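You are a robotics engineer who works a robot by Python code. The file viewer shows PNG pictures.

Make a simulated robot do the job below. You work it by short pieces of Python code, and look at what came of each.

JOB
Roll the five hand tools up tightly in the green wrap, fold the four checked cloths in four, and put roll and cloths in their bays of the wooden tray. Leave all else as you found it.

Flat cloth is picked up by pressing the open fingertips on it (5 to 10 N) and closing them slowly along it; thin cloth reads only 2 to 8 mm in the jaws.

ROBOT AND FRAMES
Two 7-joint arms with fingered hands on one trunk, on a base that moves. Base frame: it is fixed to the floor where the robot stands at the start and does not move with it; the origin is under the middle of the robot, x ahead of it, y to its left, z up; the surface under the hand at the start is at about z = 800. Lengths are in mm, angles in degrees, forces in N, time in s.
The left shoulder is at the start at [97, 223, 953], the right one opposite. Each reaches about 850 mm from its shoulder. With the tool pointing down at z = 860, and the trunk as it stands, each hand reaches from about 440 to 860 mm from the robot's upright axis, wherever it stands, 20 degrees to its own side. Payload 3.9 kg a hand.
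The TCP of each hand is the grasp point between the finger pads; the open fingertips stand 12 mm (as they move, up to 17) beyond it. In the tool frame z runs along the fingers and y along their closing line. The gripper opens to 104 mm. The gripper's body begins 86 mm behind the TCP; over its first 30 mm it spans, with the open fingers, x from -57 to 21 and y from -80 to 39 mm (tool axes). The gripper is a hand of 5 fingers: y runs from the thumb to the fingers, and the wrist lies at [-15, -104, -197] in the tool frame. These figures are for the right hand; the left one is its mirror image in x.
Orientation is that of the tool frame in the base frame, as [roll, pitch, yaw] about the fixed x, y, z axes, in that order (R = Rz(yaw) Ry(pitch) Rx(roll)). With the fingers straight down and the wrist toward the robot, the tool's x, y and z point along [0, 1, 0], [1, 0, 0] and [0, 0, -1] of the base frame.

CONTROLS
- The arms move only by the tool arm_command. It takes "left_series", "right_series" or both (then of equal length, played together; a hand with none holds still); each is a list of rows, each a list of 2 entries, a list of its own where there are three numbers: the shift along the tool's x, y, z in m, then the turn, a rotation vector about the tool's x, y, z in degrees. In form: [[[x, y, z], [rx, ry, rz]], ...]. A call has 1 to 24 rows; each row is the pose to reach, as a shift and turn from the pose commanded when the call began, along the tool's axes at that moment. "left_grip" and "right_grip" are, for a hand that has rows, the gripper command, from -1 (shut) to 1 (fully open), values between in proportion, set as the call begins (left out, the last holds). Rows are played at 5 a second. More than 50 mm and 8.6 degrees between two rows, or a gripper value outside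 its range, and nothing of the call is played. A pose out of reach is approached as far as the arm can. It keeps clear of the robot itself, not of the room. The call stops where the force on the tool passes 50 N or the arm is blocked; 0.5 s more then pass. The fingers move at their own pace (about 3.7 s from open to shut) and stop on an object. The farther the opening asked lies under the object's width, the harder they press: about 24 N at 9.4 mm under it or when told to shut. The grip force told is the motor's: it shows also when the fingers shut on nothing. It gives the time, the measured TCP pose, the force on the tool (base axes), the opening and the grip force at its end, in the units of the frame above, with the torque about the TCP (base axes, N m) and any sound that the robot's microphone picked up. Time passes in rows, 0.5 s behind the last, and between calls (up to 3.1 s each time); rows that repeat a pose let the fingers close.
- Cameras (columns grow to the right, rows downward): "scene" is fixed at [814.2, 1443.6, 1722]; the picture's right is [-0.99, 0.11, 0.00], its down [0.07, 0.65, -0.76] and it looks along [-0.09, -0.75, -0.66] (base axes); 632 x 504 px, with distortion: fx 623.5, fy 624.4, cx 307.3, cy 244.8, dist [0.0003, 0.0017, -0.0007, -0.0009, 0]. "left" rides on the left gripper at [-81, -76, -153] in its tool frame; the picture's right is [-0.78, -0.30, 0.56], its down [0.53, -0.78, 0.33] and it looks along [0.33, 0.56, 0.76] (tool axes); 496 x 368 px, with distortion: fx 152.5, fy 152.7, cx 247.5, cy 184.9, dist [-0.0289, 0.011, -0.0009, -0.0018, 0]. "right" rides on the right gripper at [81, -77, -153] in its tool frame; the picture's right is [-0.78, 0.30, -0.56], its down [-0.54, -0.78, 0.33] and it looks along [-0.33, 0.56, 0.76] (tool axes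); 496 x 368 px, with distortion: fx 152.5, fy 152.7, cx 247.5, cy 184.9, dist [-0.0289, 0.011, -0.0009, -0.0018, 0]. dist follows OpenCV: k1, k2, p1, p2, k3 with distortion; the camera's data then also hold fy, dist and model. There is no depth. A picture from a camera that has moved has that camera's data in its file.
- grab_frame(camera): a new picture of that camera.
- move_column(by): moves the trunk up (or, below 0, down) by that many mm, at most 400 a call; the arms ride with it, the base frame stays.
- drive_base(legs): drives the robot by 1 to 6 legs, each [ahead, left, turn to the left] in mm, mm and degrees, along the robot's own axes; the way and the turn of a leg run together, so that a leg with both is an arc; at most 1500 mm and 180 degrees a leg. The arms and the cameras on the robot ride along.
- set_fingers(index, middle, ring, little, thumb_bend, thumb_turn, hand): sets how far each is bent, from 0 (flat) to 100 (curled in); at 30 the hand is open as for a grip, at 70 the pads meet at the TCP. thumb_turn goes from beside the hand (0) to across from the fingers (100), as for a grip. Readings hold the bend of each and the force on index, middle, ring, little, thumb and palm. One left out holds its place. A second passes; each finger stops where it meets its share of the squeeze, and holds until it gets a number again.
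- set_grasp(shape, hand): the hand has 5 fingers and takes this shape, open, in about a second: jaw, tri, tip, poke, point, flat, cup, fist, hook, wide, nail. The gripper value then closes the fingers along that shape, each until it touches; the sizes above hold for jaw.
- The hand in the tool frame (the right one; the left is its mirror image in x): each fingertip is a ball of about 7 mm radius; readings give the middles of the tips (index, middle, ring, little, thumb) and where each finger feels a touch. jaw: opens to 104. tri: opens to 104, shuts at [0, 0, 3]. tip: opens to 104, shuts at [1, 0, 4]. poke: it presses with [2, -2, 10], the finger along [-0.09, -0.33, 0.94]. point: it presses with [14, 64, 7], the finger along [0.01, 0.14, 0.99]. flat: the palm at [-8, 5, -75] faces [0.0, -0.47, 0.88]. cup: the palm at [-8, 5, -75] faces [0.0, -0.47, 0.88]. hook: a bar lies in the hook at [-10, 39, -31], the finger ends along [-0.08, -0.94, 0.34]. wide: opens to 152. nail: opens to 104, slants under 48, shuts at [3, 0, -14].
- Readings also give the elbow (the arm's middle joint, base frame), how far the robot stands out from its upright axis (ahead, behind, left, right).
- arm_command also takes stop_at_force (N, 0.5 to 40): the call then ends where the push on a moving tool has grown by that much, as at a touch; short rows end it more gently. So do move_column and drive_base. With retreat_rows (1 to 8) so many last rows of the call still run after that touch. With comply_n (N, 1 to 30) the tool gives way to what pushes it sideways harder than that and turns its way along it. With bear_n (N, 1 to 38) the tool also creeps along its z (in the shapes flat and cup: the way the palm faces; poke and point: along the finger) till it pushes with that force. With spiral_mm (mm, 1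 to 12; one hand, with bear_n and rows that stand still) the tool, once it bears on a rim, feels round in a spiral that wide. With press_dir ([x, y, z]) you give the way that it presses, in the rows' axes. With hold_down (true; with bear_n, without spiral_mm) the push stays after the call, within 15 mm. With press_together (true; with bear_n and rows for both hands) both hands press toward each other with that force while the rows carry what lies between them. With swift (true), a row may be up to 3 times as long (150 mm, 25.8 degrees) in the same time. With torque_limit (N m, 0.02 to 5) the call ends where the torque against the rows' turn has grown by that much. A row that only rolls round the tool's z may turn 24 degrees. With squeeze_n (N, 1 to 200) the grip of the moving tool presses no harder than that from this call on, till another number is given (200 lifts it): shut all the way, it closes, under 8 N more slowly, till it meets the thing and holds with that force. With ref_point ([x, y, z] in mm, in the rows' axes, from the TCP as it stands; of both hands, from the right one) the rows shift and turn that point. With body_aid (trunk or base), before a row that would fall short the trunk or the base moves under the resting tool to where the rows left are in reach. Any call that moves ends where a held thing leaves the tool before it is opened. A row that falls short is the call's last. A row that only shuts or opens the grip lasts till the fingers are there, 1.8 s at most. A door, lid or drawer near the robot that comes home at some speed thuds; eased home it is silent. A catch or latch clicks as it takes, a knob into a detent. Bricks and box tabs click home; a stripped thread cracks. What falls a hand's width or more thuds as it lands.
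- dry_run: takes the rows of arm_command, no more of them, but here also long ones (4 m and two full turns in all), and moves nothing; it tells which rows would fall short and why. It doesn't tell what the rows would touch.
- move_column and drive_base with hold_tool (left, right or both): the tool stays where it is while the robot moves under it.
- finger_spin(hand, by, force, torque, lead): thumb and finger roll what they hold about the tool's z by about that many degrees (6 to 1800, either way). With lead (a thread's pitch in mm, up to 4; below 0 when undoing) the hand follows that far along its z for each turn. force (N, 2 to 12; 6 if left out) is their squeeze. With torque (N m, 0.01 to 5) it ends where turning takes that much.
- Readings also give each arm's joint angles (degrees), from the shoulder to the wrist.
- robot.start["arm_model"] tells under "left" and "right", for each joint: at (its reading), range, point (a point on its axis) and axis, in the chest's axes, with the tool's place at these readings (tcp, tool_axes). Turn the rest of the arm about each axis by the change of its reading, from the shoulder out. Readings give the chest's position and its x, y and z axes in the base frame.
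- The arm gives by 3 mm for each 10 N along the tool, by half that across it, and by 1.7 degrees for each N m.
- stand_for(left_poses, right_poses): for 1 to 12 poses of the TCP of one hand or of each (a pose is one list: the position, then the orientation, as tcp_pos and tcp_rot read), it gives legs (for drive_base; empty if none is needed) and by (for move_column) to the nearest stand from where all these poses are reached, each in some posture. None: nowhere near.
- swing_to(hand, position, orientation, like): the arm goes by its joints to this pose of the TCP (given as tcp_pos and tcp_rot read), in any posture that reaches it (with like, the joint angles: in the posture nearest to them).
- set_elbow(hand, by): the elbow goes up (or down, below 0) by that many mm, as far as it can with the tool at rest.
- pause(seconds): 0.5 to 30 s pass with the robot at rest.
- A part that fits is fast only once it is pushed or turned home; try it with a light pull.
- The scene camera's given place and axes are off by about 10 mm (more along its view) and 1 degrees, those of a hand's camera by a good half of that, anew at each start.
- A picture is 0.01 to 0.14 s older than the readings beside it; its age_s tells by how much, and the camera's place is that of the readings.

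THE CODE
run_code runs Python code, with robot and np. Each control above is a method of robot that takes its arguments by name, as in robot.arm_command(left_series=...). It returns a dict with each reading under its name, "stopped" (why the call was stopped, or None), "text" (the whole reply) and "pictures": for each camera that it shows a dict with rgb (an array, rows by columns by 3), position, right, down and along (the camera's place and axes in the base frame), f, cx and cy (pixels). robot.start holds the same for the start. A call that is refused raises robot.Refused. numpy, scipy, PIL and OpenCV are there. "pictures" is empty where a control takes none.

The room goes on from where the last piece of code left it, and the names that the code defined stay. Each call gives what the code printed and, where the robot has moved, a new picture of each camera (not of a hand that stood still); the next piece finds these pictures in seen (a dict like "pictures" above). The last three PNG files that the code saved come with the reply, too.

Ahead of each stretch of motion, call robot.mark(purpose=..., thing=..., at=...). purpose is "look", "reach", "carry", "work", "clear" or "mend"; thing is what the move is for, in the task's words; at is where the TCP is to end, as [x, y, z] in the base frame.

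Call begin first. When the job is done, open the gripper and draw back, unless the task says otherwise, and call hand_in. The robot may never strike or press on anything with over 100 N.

Request:
begin()

```text
The code runs in /workdir/runs/start0.
time_s: 0.0
left_tcp_pos: [414.6, 439.8, 955.6]
left_tcp_rot: [-180.0, -0.1, 89.9]
left_wrist_force: [0.0, 0.0, 0.0]
left_torque: [0.0, 0.0, 0.0]
left_finger_gap: 103.6
left_grip_force: 0.1
left_shape: jaw
left_bend: [30.0, 30.0, 30.0, 30.0, 30.0, 97.0]
left_finger forces: [0.1, 0.0, 0.0, 0.0, 0.0, 0.1]
left_fingertips: [[-6.4, 58.0, 2.7], [10.9, 59.5, 4.0], [27.7, 60.8, -0.4], [44.0, 57.2, -18.8], [0.7, -58.8, 2.3]]
left_joint angles: [36.2, 84.4, 29.3, 115.4, 89.5, -101.7, 22.9]
left_elbow: [121.0, 550.0, 937.0]
right_tcp_pos: [502.8, 38.1, 974.0]
right_tcp_rot: [-179.9, 0.0, 89.9]
right_wrist_force: [0.0, 0.0, 0.0]
right_torque: [0.0, 0.0, 0.0]
right_finger_gap: 103.6
right_grip_force: 0.1
right_shape: jaw
right_bend: [30.0, 30.0, 30.0, 30.0, 30.0, 97.0]
right_finger forces: [0.0, 0.1, 0.0, 0.0, 0.1, 0.0]
right_fingertips: [[5.5, 57.9, 2.8], [-11.4, 58.6, 3.8], [-27.7, 59.1, 0.0], [-43.3, 57.3, -19.5], [-0.2, -59.8, 2.3]]
right_joint angles: [138.5, 12.9, -83.3, 98.0, -95.6, 96.0, -95.4]
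right_elbow: [375.0, -277.0, 1120.0]
trunk travel left (down, up): [-93.0, 298.0]
robot x, y, heading: [-0.7, 0.7, 0.1]
stands out: [580.0, 450.0, 620.0, 330.0]
chest position: [61.5, 2.0, 964.8]
chest axes: [[0.9506, -0.0006, -0.3104], [0.0, 1.0, -0.0021], [0.3104, 0.002, 0.9506]]
at 0 s; pictures: scene, right, left
```

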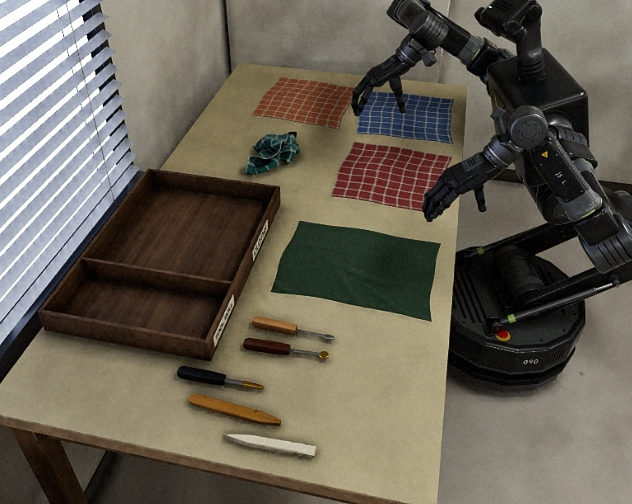

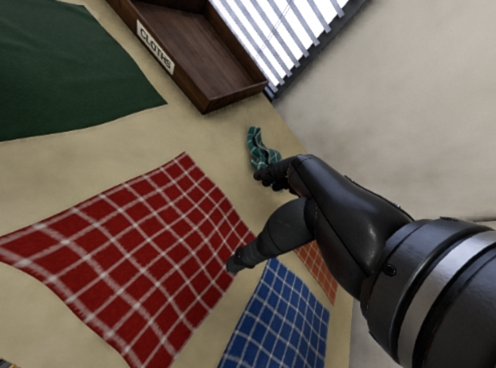

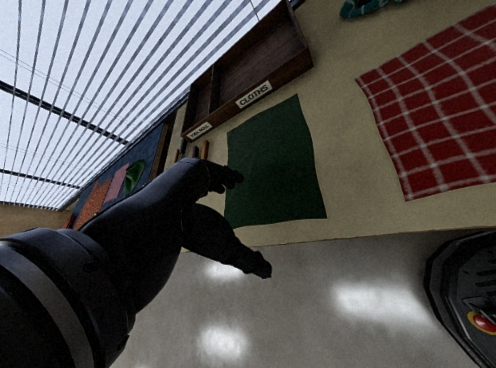

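```python
import numpy as np, cv2, os, json
from PIL import Image, ImageDraw
from scipy.spatial.transform import Rotation as Rot
print(robot.start.keys())
for k,v in robot.start['pictures'].items():
    print(k,{a:(b if a!='rgb' else b.shape) for a,b in v.items()})
print(json.dumps(robot.start['arm_model'],default=str))
print([m for m in dir(robot) if not m.startswith('_')])
P0=robot.start['pictures']
im=Image.fromarray(P0['scene']['rgb']).resize((632*3,504*3),Image.LANCZOS); im.save('s.png')
print(os.getcwd(), os.listdir('.'))
```

```text
dict_keys(['stopped', 'text', 'time_s', 'left_tcp_pos', 'left_tcp_rot', 'left_wrist_force', 'left_torque', 'left_finger_gap', 'left_grip_force', 'left_shape', 'left_bend', 'left_finger forces', 'left_fingertips', 'left_joint angles', 'left_elbow', 'right_tcp_pos', 'right_tcp_rot', 'right_wrist_force', 'right_torque', 'right_finger_gap', 'right_grip_force', 'right_shape', 'right_bend', 'right_finger forces', 'right_fingertips', 'right_joint angles', 'right_elbow', 'trunk travel left (down, up)', 'robot x, y, heading', 'stands out', 'chest position', 'chest axes', 'pictures', 'arm_model'])
scene {'position': array([ 814.2, 1443.6, 1722. ]), 'right': array([-0.9936,  0.1134,  0.    ]), 'down': array([ 0.0743,  0.6512, -0.7552]), 'along': array([-0.0856, -0.7504, -0.6555]), 'f': 623.5, 'cx': 307.3, 'cy': 244.8, 'fy': 624.4, 'dist': array([ 0.0003,  0.0017, -0.0007, -0.0009,  0.    ]), 'model': 'radial', 'age_s': 0.127, 'rgb': (504, 632, 3)}
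right {'position': array([ 426.2,  119.8, 1126.3]), 'right': array([ 0.2956, -0.776 ,  0.5573]), 'down': array([-0.7772, -0.5345, -0.3321]), 'along': array([ 0.5555, -0.3349, -0.761 ]), 'f': 152.5, 'cx': 247.5, 'cy': 184.9, 'fy': 152.7, 'dist': array([-0.0289,  0.011 , -0.0009, -0.0018,  0.    ]), 'model': 'radial', 'age_s': 0.113, 'rgb': (368, 496, 3)}
left {'position': array([ 337.8,  358.9, 1108.1]), 'right': array([-0.2964, -0.7755, -0.5575]), 'down': array([-0.7761,  0.5357, -0.3325]), 'along': array([ 0.5565,  0.3341, -0.7607]), 'f': 152.5, 'cx': 247.5, 'cy': 184.9, 'fy': 152.7, 'dist': array([-0.0289,  0.011 , -0.0009, -0.0018,  0.    ]), 'model': 'radial', 'age_s': 0.124, 'rgb': (368, 496, 3)}
{"left": {"at": [36.23, 84.39, 29.31, 115.41, 89.55, -101.71, 22.88], "range": [[-66.0, 170.0], [-23.0, 147.0], [-147.0, 147.0], [2.0, 144.0], [-164.0, 164.0], [-115.0, 115.0], [-172.0, 172.0]], "point": [[37.7, 151.5, 0.5], [37.7, 221.0, 0.6], [43.3, 318.9, -6.9], [64.7, 548.1, -6.3], [103.1, 529.2, 82.7], [174.8, 449.9, 258.4], [219.9, 450.1, 227.0]], "axis": [[0.0007, -1.0, -0.002], [0.8054, -0.0007, 0.5927], [-0.0573, -0.9954, 0.0767], [0.9087, -0.0838, -0.4089], [-0.3489, 0.3853, -0.8543], [-0.222, -0.9196, -0.3241], [-0.8208, -0.0033, 0.5713]], "slides": [false, false, false, false, false, false, false], "tcp": [335.5, 435.8, 103.5], "tool_axes": [[-0.0001, 1.0, 0.0055], [0.9502, -0.0016, 0.3117], [0.3117, 0.0053, -0.9502]]}, "right": {"at": [138.5, 12.9, -83.31, 98.04, -95.58, 95.99, -95.42], "range": [[-66.0, 170.0], [-23.0, 147.0], [-147.0, 147.0], [2.0, 144.0], [-164.0, 164.0], [-115.0, 115.0], [-172.0, 172.0]], "point": [[37.9, -155.6, -0.2], [38.0, -225.1, -0.3], [101.3, -247.1, 71.5], [250.3, -279.2, 244.1], [260.1, -185.2, 272.8], [253.5, 18.3, 301.8], [298.6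, 18.4, 270.3]], "axis": [[0.0007, -1.0, -0.002], [0.7503, 0.0018, -0.6611], [0.6445, -0.2243, 0.7309], [-0.7623, -0.1153, 0.6368], [-0.0321, 0.9895, 0.1407], [-0.5693, 0.0976, -0.8163], [0.8204, 0.0025, -0.5718]], "slides": [false, false, false, false, false, false, false], "tcp": [414.1, 34.0, 146.9], "tool_axes": [[-0.0002, 1.0, 0.0041], [0.9504, -0.0011, 0.3111], [0.3111, 0.004, -0.9504]]}}
['Refused', 'start']
/workdir/runs/start0 ['now.json', '.link', '.new', '.mark', 's.png', '.shown', 'printed.txt', 'pics']
at 0 s; pictures: s.png
```

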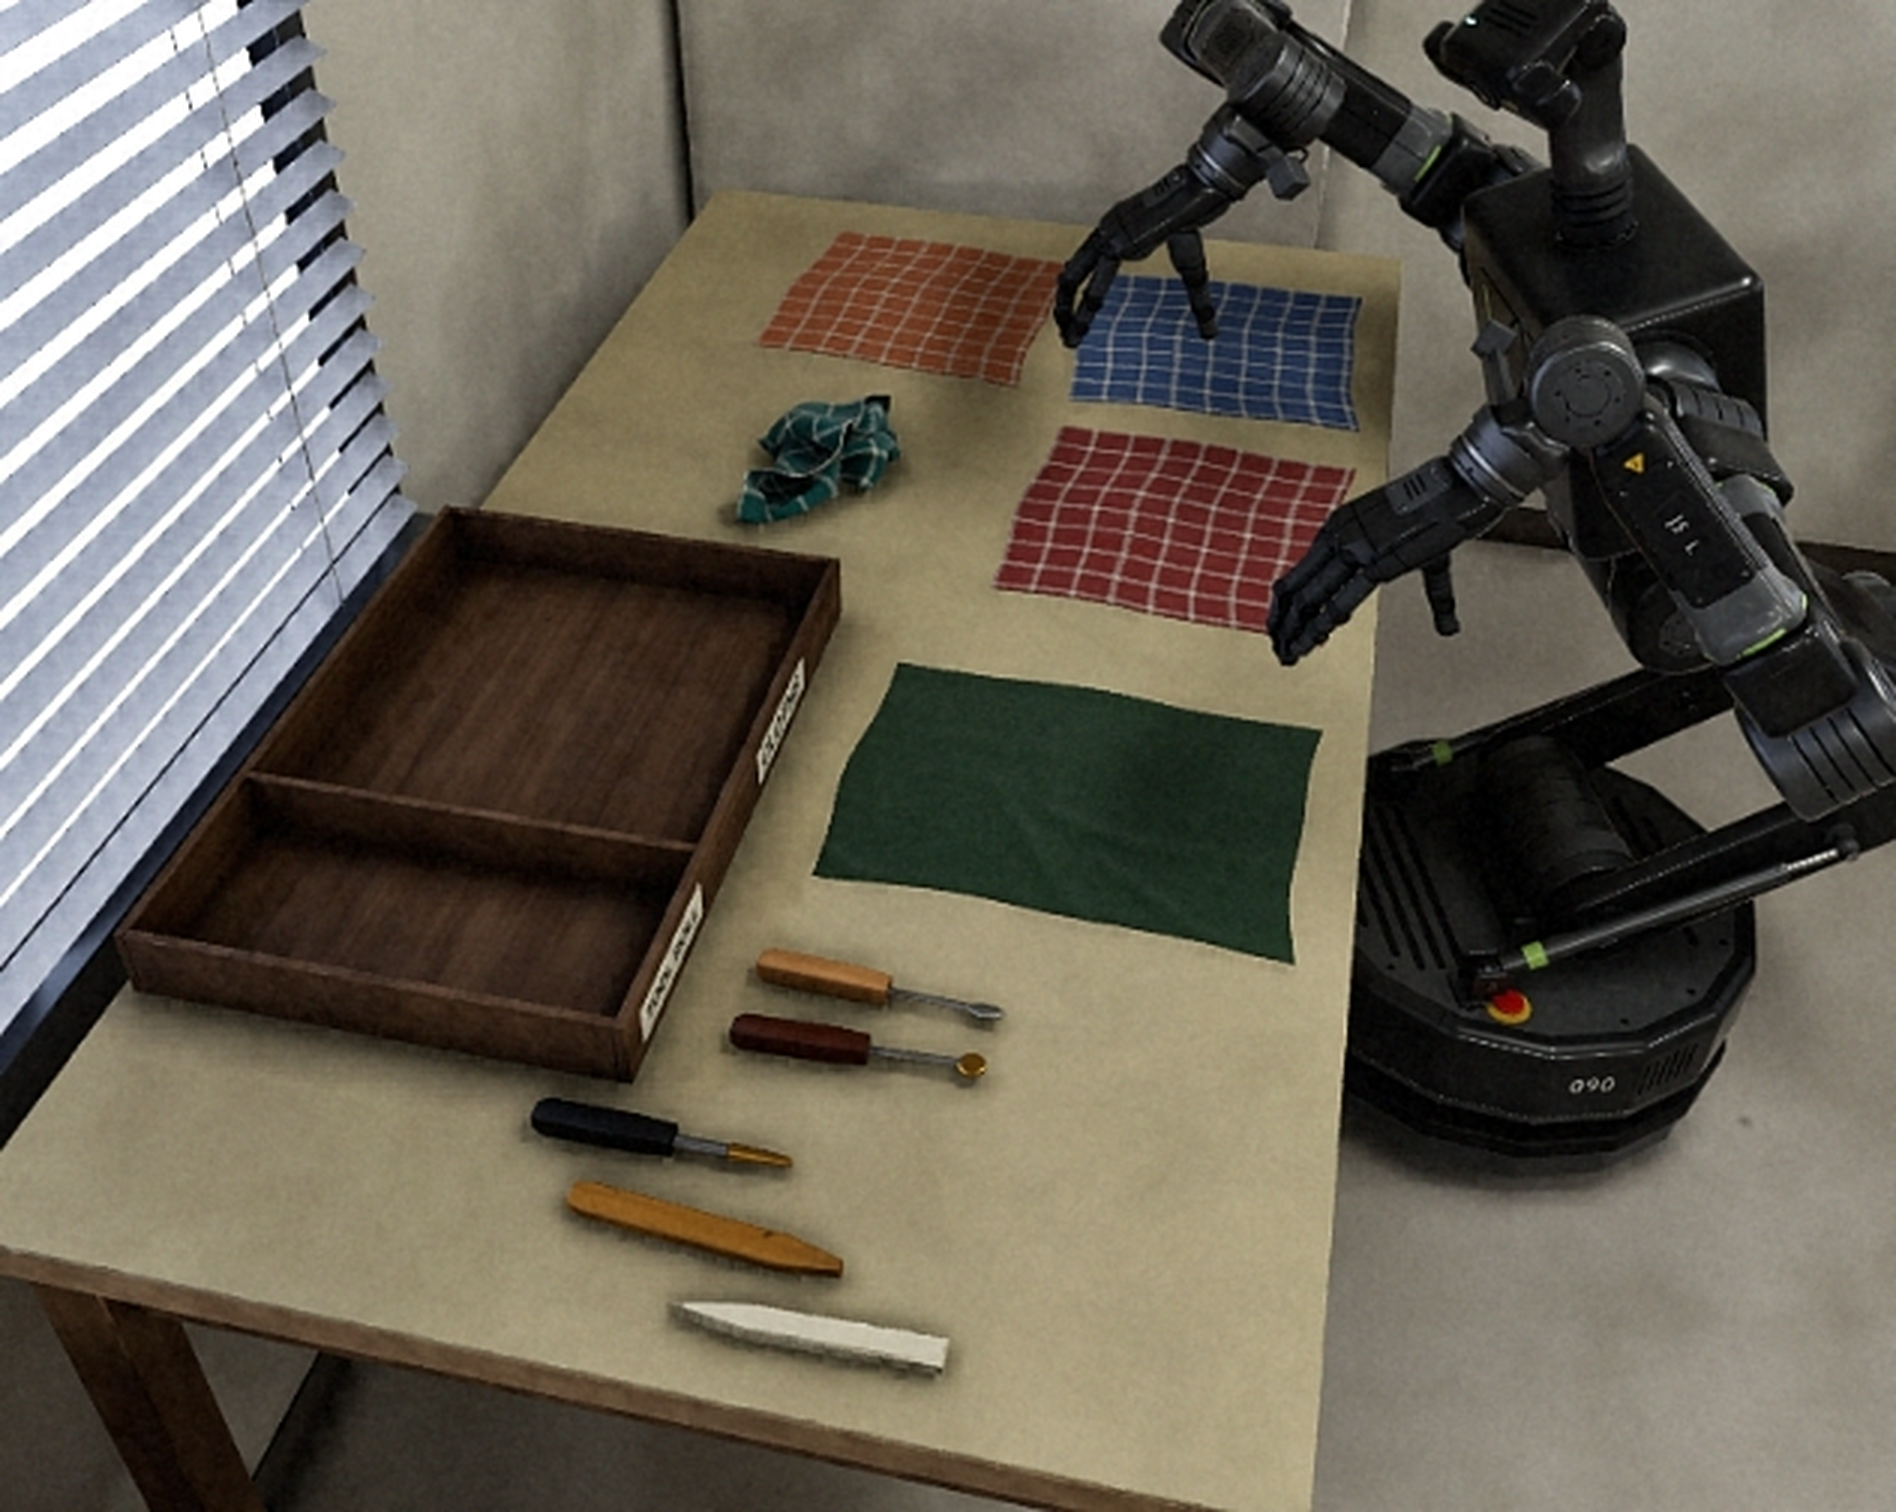

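```python
lib = r'''
import numpy as np, cv2
from PIL import Image, ImageDraw
from scipy.spatial.transform import Rotation as Rot
def camRK(c):
    R=np.array([c['right'],c['down'],c['along']],float)
    U,_,Vt=np.linalg.svd(R); R=U@Vt
    K=np.array([[c['f'],0,c['cx']],[0,c.get('fy',c['f']),c['cy']],[0,0,1.]])
    return R,K,np.array(c['dist'],float),np.array(c['position'],float)
def proj(c,P):
    R,K,d,p=camRK(c); P=np.atleast_2d(np.array(P,float))
    Q=(P-p)@R.T; z=Q[:,2]; x=Q[:,0]/z; y=Q[:,1]/z; r2=x*x+y*y
    k=1+d[0]*r2+d[1]*r2**2+d[4]*r2**3
    xd=x*k+2*d[2]*x*y+d[3]*(r2+2*x*x); yd=y*k+d[2]*(r2+2*y*y)+2*d[3]*x*y
    uv=np.c_[K[0,0]*xd+K[0,2],K[1,1]*yd+K[1,2]]; uv[z<=1]=-1e4
    return uv
def ray(c,uv):
    R,K,d,p=camRK(c); uv=np.atleast_2d(np.array(uv,float))
    n=cv2.undistortPointsIter(uv.reshape(-1,1,2),K,d,None,None,(3,60,1e-9)).reshape(-1,2)
    D=np.c_[n,np.ones(len(n))]@R
    return p,D/np.linalg.norm(D,axis=1)[:,None]
def back(c,uv,z=800):
    p,D=ray(c,uv); t=(z-p[2])/D[:,2]
    return p+D*t[:,None]
def tri(obs):
    A=np.zeros((3,3));b=np.zeros(3)
    for c,uv in obs:
        p,D=ray(c,uv);d=D[0];M=np.eye(3)-np.outer(d,d);A+=M;b+=M@p
    X=np.linalg.solve(A,b)
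    return X,[np.round(proj(c,X)[0]-uv,1) for c,uv in obs]
def ortho(c,x0,x1,y0,y1,z=800,s=2.0,grid=50,gain=1.0,gamma=1.0):
    # picture: up=+x, left=+y
    W=int((y1-y0)*s);H=int((x1-x0)*s)
    yy,xx=np.meshgrid(y1-(np.arange(W)+.5)/s,x1-(np.arange(H)+.5)/s)
    uv=proj(c,np.c_[xx.ravel(),yy.ravel(),np.full(xx.size,z)]).astype(np.float32)
    uv=np.clip(uv,-1e4,1e4)
    o=cv2.remap(np.ascontiguousarray(c['rgb']),uv[:,0].reshape(H,W),uv[:,1].reshape(H,W),cv2.INTER_CUBIC)
    o=np.clip(255*(o/255.*gain)**gamma,0,255).astype(np.uint8)
    im=Image.fromarray(o)
    if grid:
        dr=ImageDraw.Draw(im,'RGBA')
        for x in range(int(np.ceil(x0/grid))*grid,int(x1)+1,grid):
            v=(x1-x)*s; dr.line([(0,v),(W,v)],fill=(255,255,0,70)); dr.text((2,v+1),str(x),fill=(255,255,0,255))
        for y in range(int(np.ceil(y0/grid))*grid,int(y1)+1,grid):
            u=(y1-y)*s; dr.line([(u,0),(u,H)],fill=(255,255,0,70)); dr.text((u+2,2),str(y),fill=(255,255,0,255))
    return im
def crop(c,u0,v0,u1,v1,s=4,gamma=1.0,ticks=20,pts=None):
    a=c['rgb'] if isinstance(c,dict) else c
    a=np.clip(255*(a/255.)**gamma,0,255).astype(np.uint8)
    im=Image.fromarray(a).crop((u0,v0,u1,v1)).resize((int((u1-u0)*s),int((v1-v0)*s)),Image.BICUBIC)
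    dr=ImageDraw.Draw(im,'RGBA')
    if ticks:
        for u in range(-(-u0//ticks)*ticks,u1,ticks):
            x=(u-u0+.5)*s; dr.line([(x,0),(x,8)],fill=(255,255,0,255)); dr.text((x+2,8),str(u),fill=(255,255,0,255))
        for v in range(-(-v0//ticks)*ticks,v1,ticks):
            y=(v-v0+.5)*s; dr.line([(0,y),(8,y)],fill=(255,255,0,255)); dr.text((10,y-4),str(v),fill=(255,255,0,255))
    if pts is not None:
        for u,v in proj(c,pts):
            x=(u-u0+.5)*s;y=(v-v0+.5)*s; dr.ellipse([x-3,y-3,x+3,y+3],outline=(255,0,255,255))
    return im
def hcat(*ims):
    W=sum(i.width for i in ims);H=max(i.height for i in ims);o=Image.new('RGB',(W,H));x=0
    for i in ims:o.paste(i,(x,0));x+=i.width
    return o
def vcat(*ims):
    H=sum(i.height for i in ims);W=max(i.width for i in ims);o=Image.new('RGB',(W,H));y=0
    for i in ims:o.paste(i,(0,y));y+=i.height
    return o
'''
open('lib.py','w').write(lib); exec(lib)
np.set_printoptions(precision=1,suppress=True,linewidth=160)
ortho(P0['scene'],300,1250,-750,1000,s=1.0,gamma=.8).save('o1.png')
ortho(P0['right'],300,1250,-750,1000,s=1.0,gamma=.8).save('o2.png')
ortho(P0['left'],300,1250,-750,1000,s=1.0,gamma=.6).save('o3.png')
```

```text
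at 0 s; pictures: o1.png, o2.png, o3.png
```

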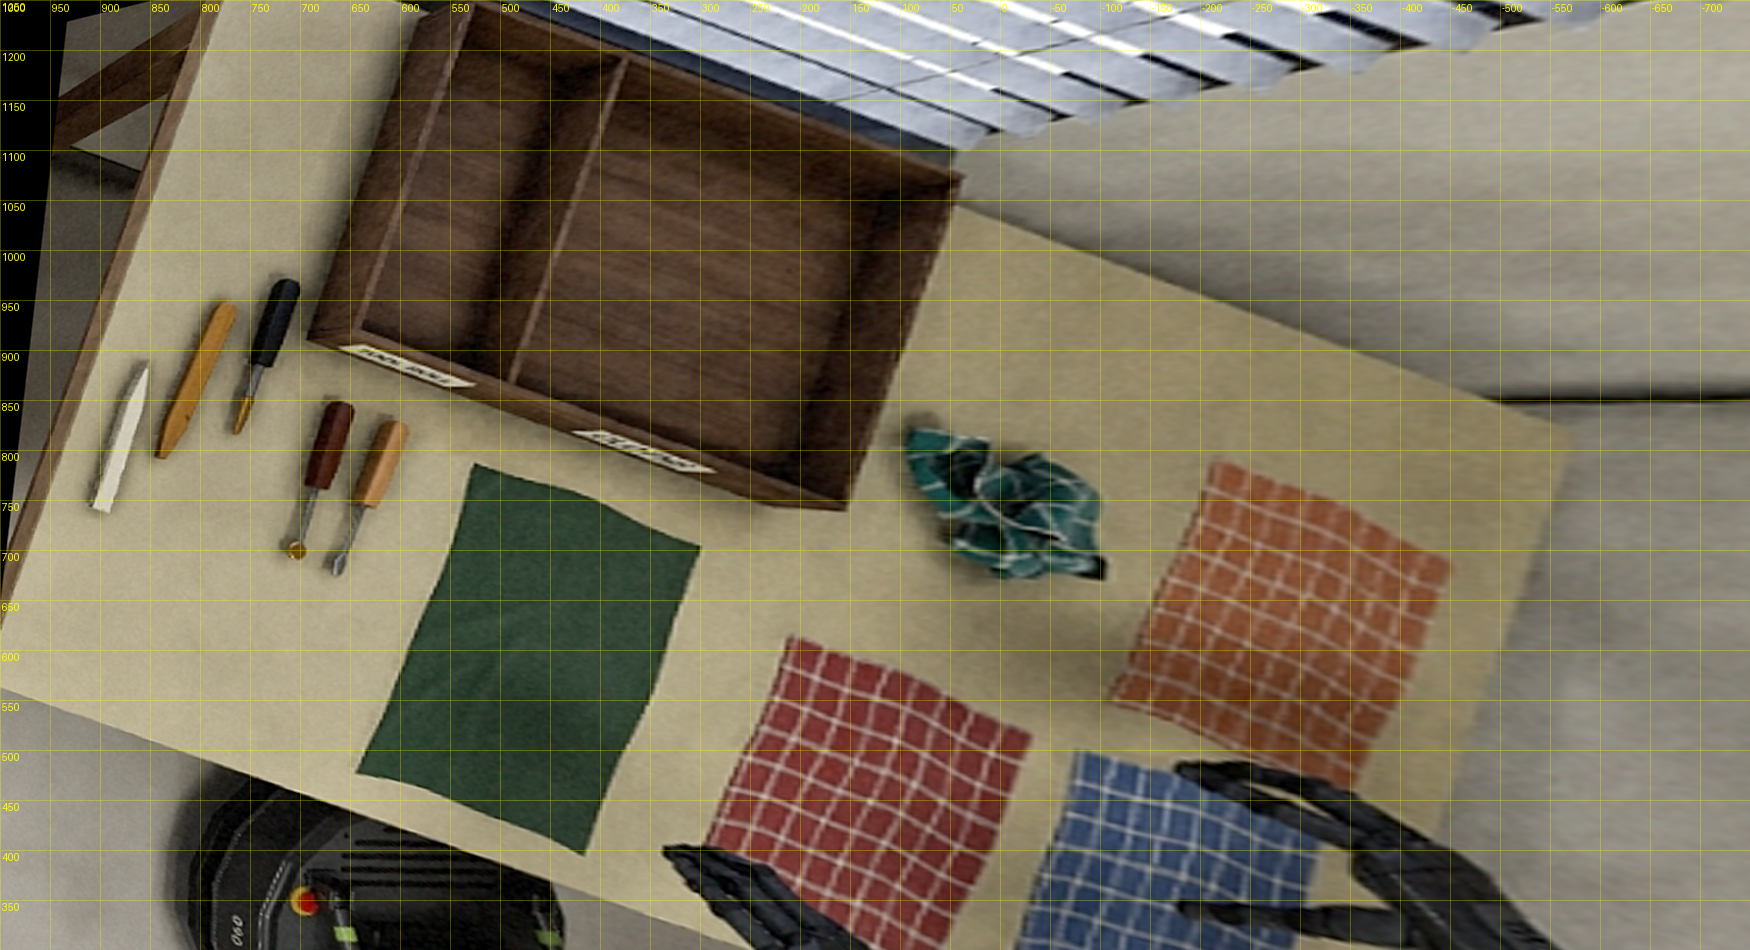

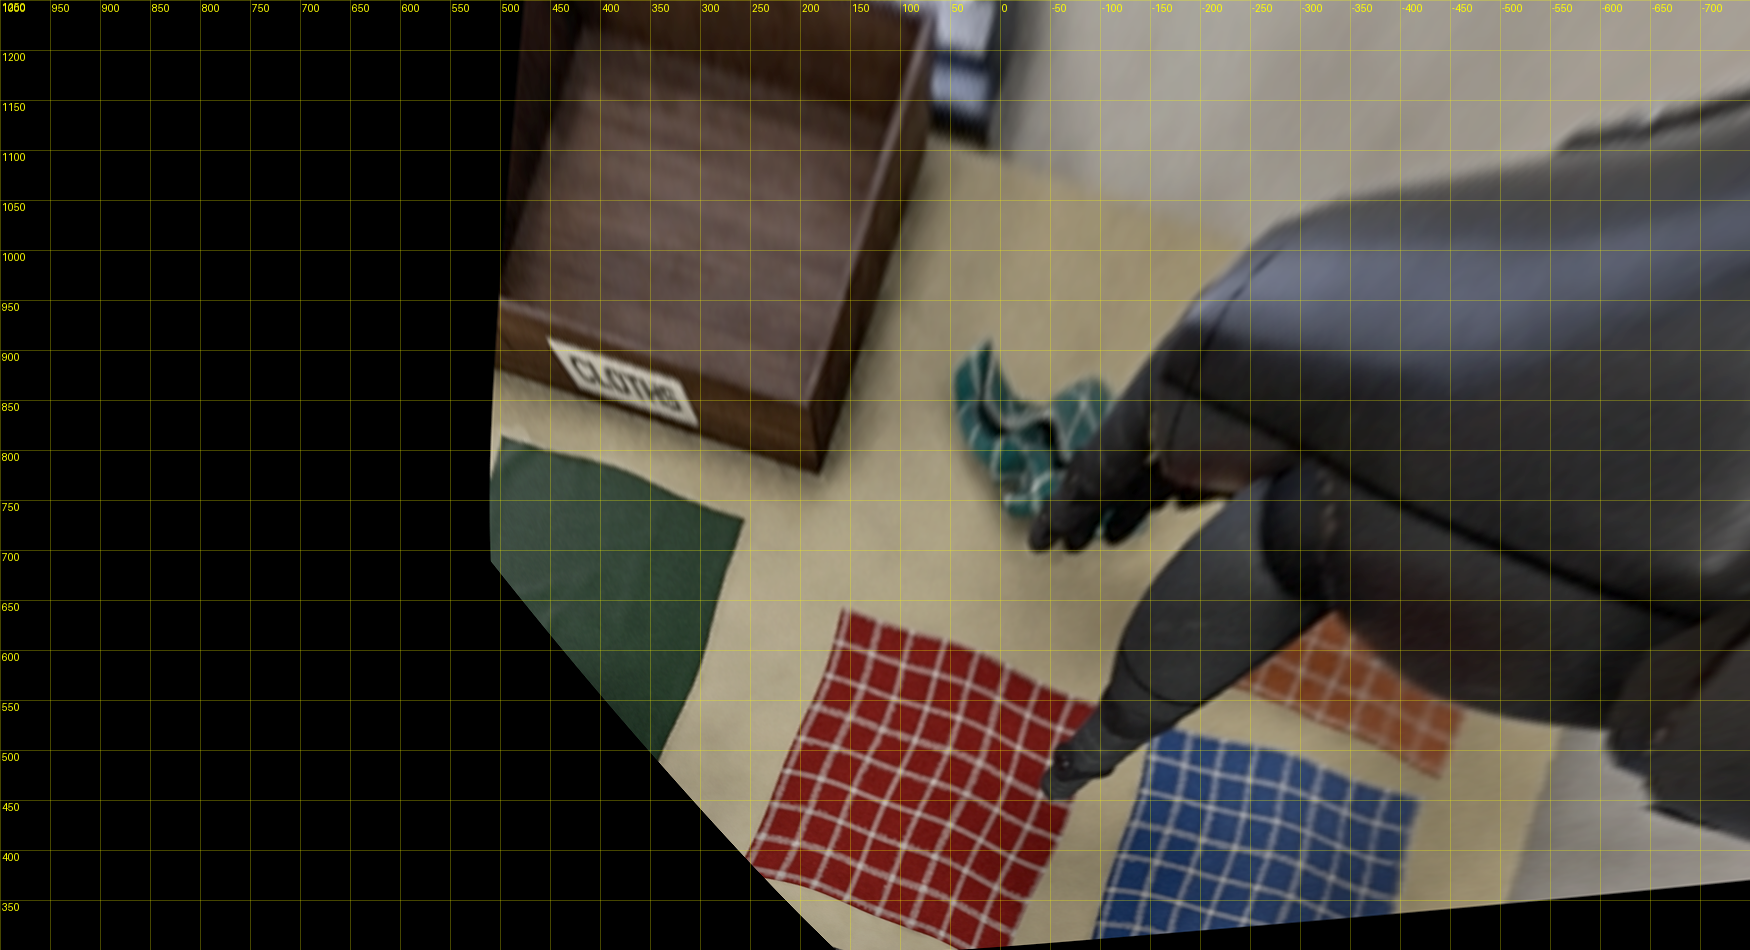

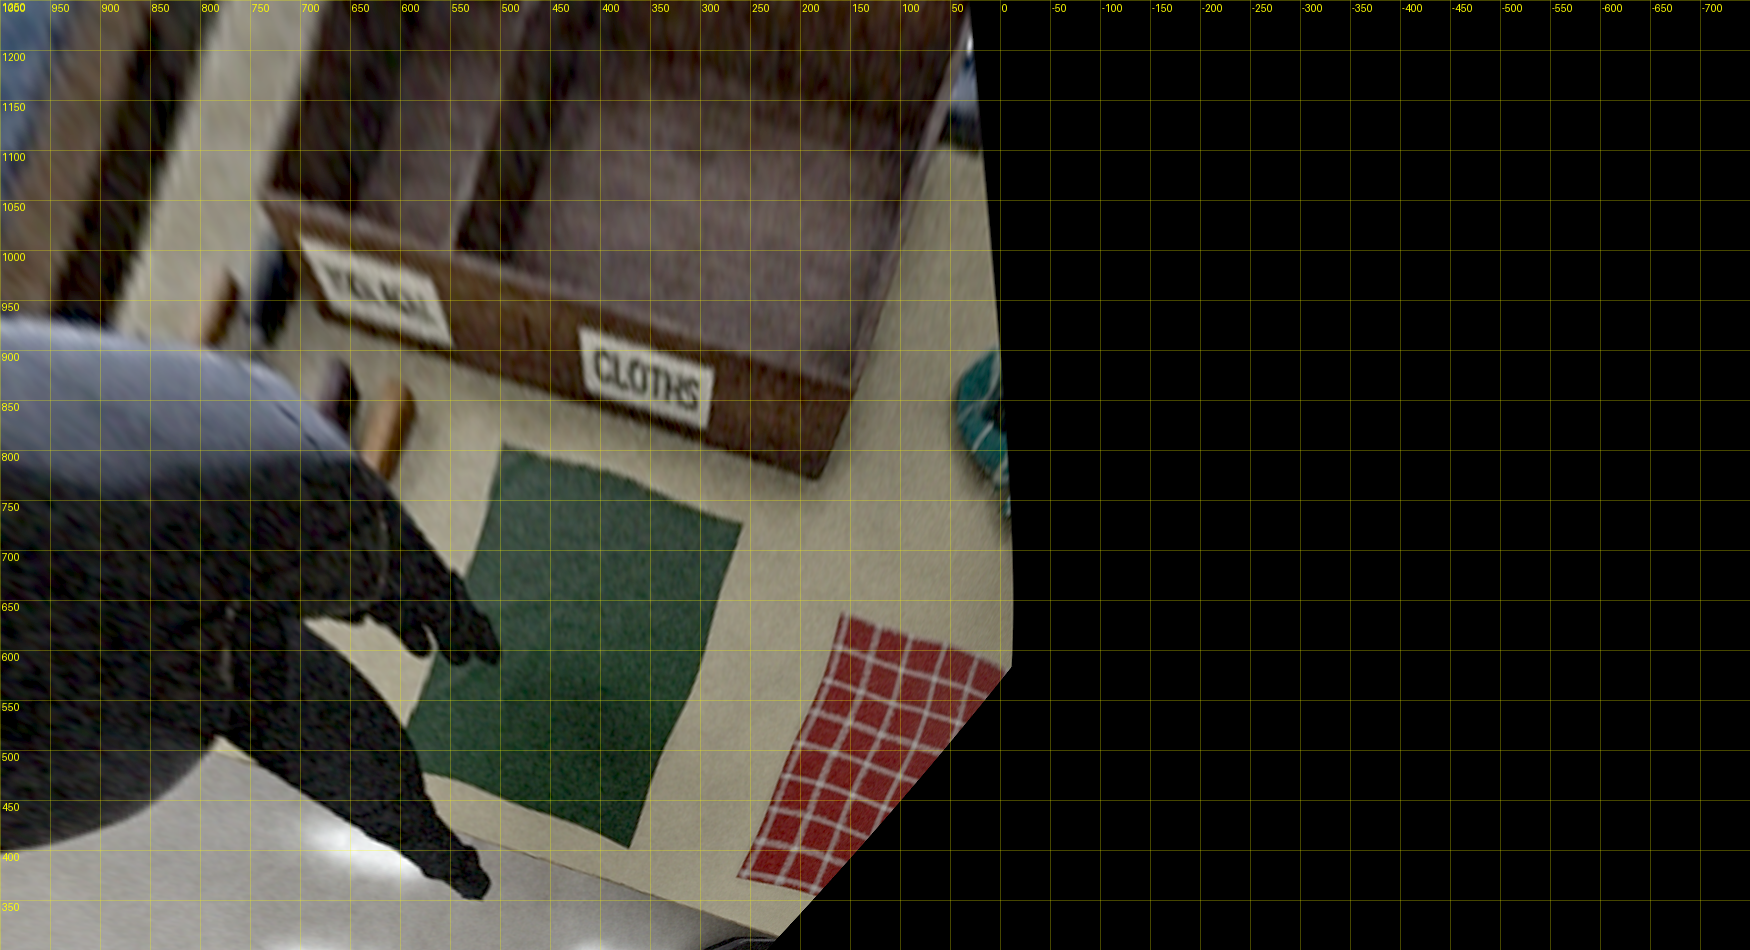

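```python
def avg(cam,n=6):
    fs=[robot.grab_frame(camera=cam)['pictures'][cam] for _ in range(n)]
    c=dict(fs[-1]); c['rgb']=np.mean([f['rgb'].astype(float) for f in fs],0).round().astype(np.uint8); return c
A0={k:avg(k) for k in ['scene','left','right']}
crop(A0['scene'],200,60,480,340,s=6,gamma=.8).save('a.png')
crop(A0['right'],0,0,360,368,s=4.5,gamma=.8).save('b.png')
crop(A0['left'],150,0,496,260,s=5,gamma=.6).save('c.png')
```

```text
at 0 s; pictures: a.png, b.png, c.png
```

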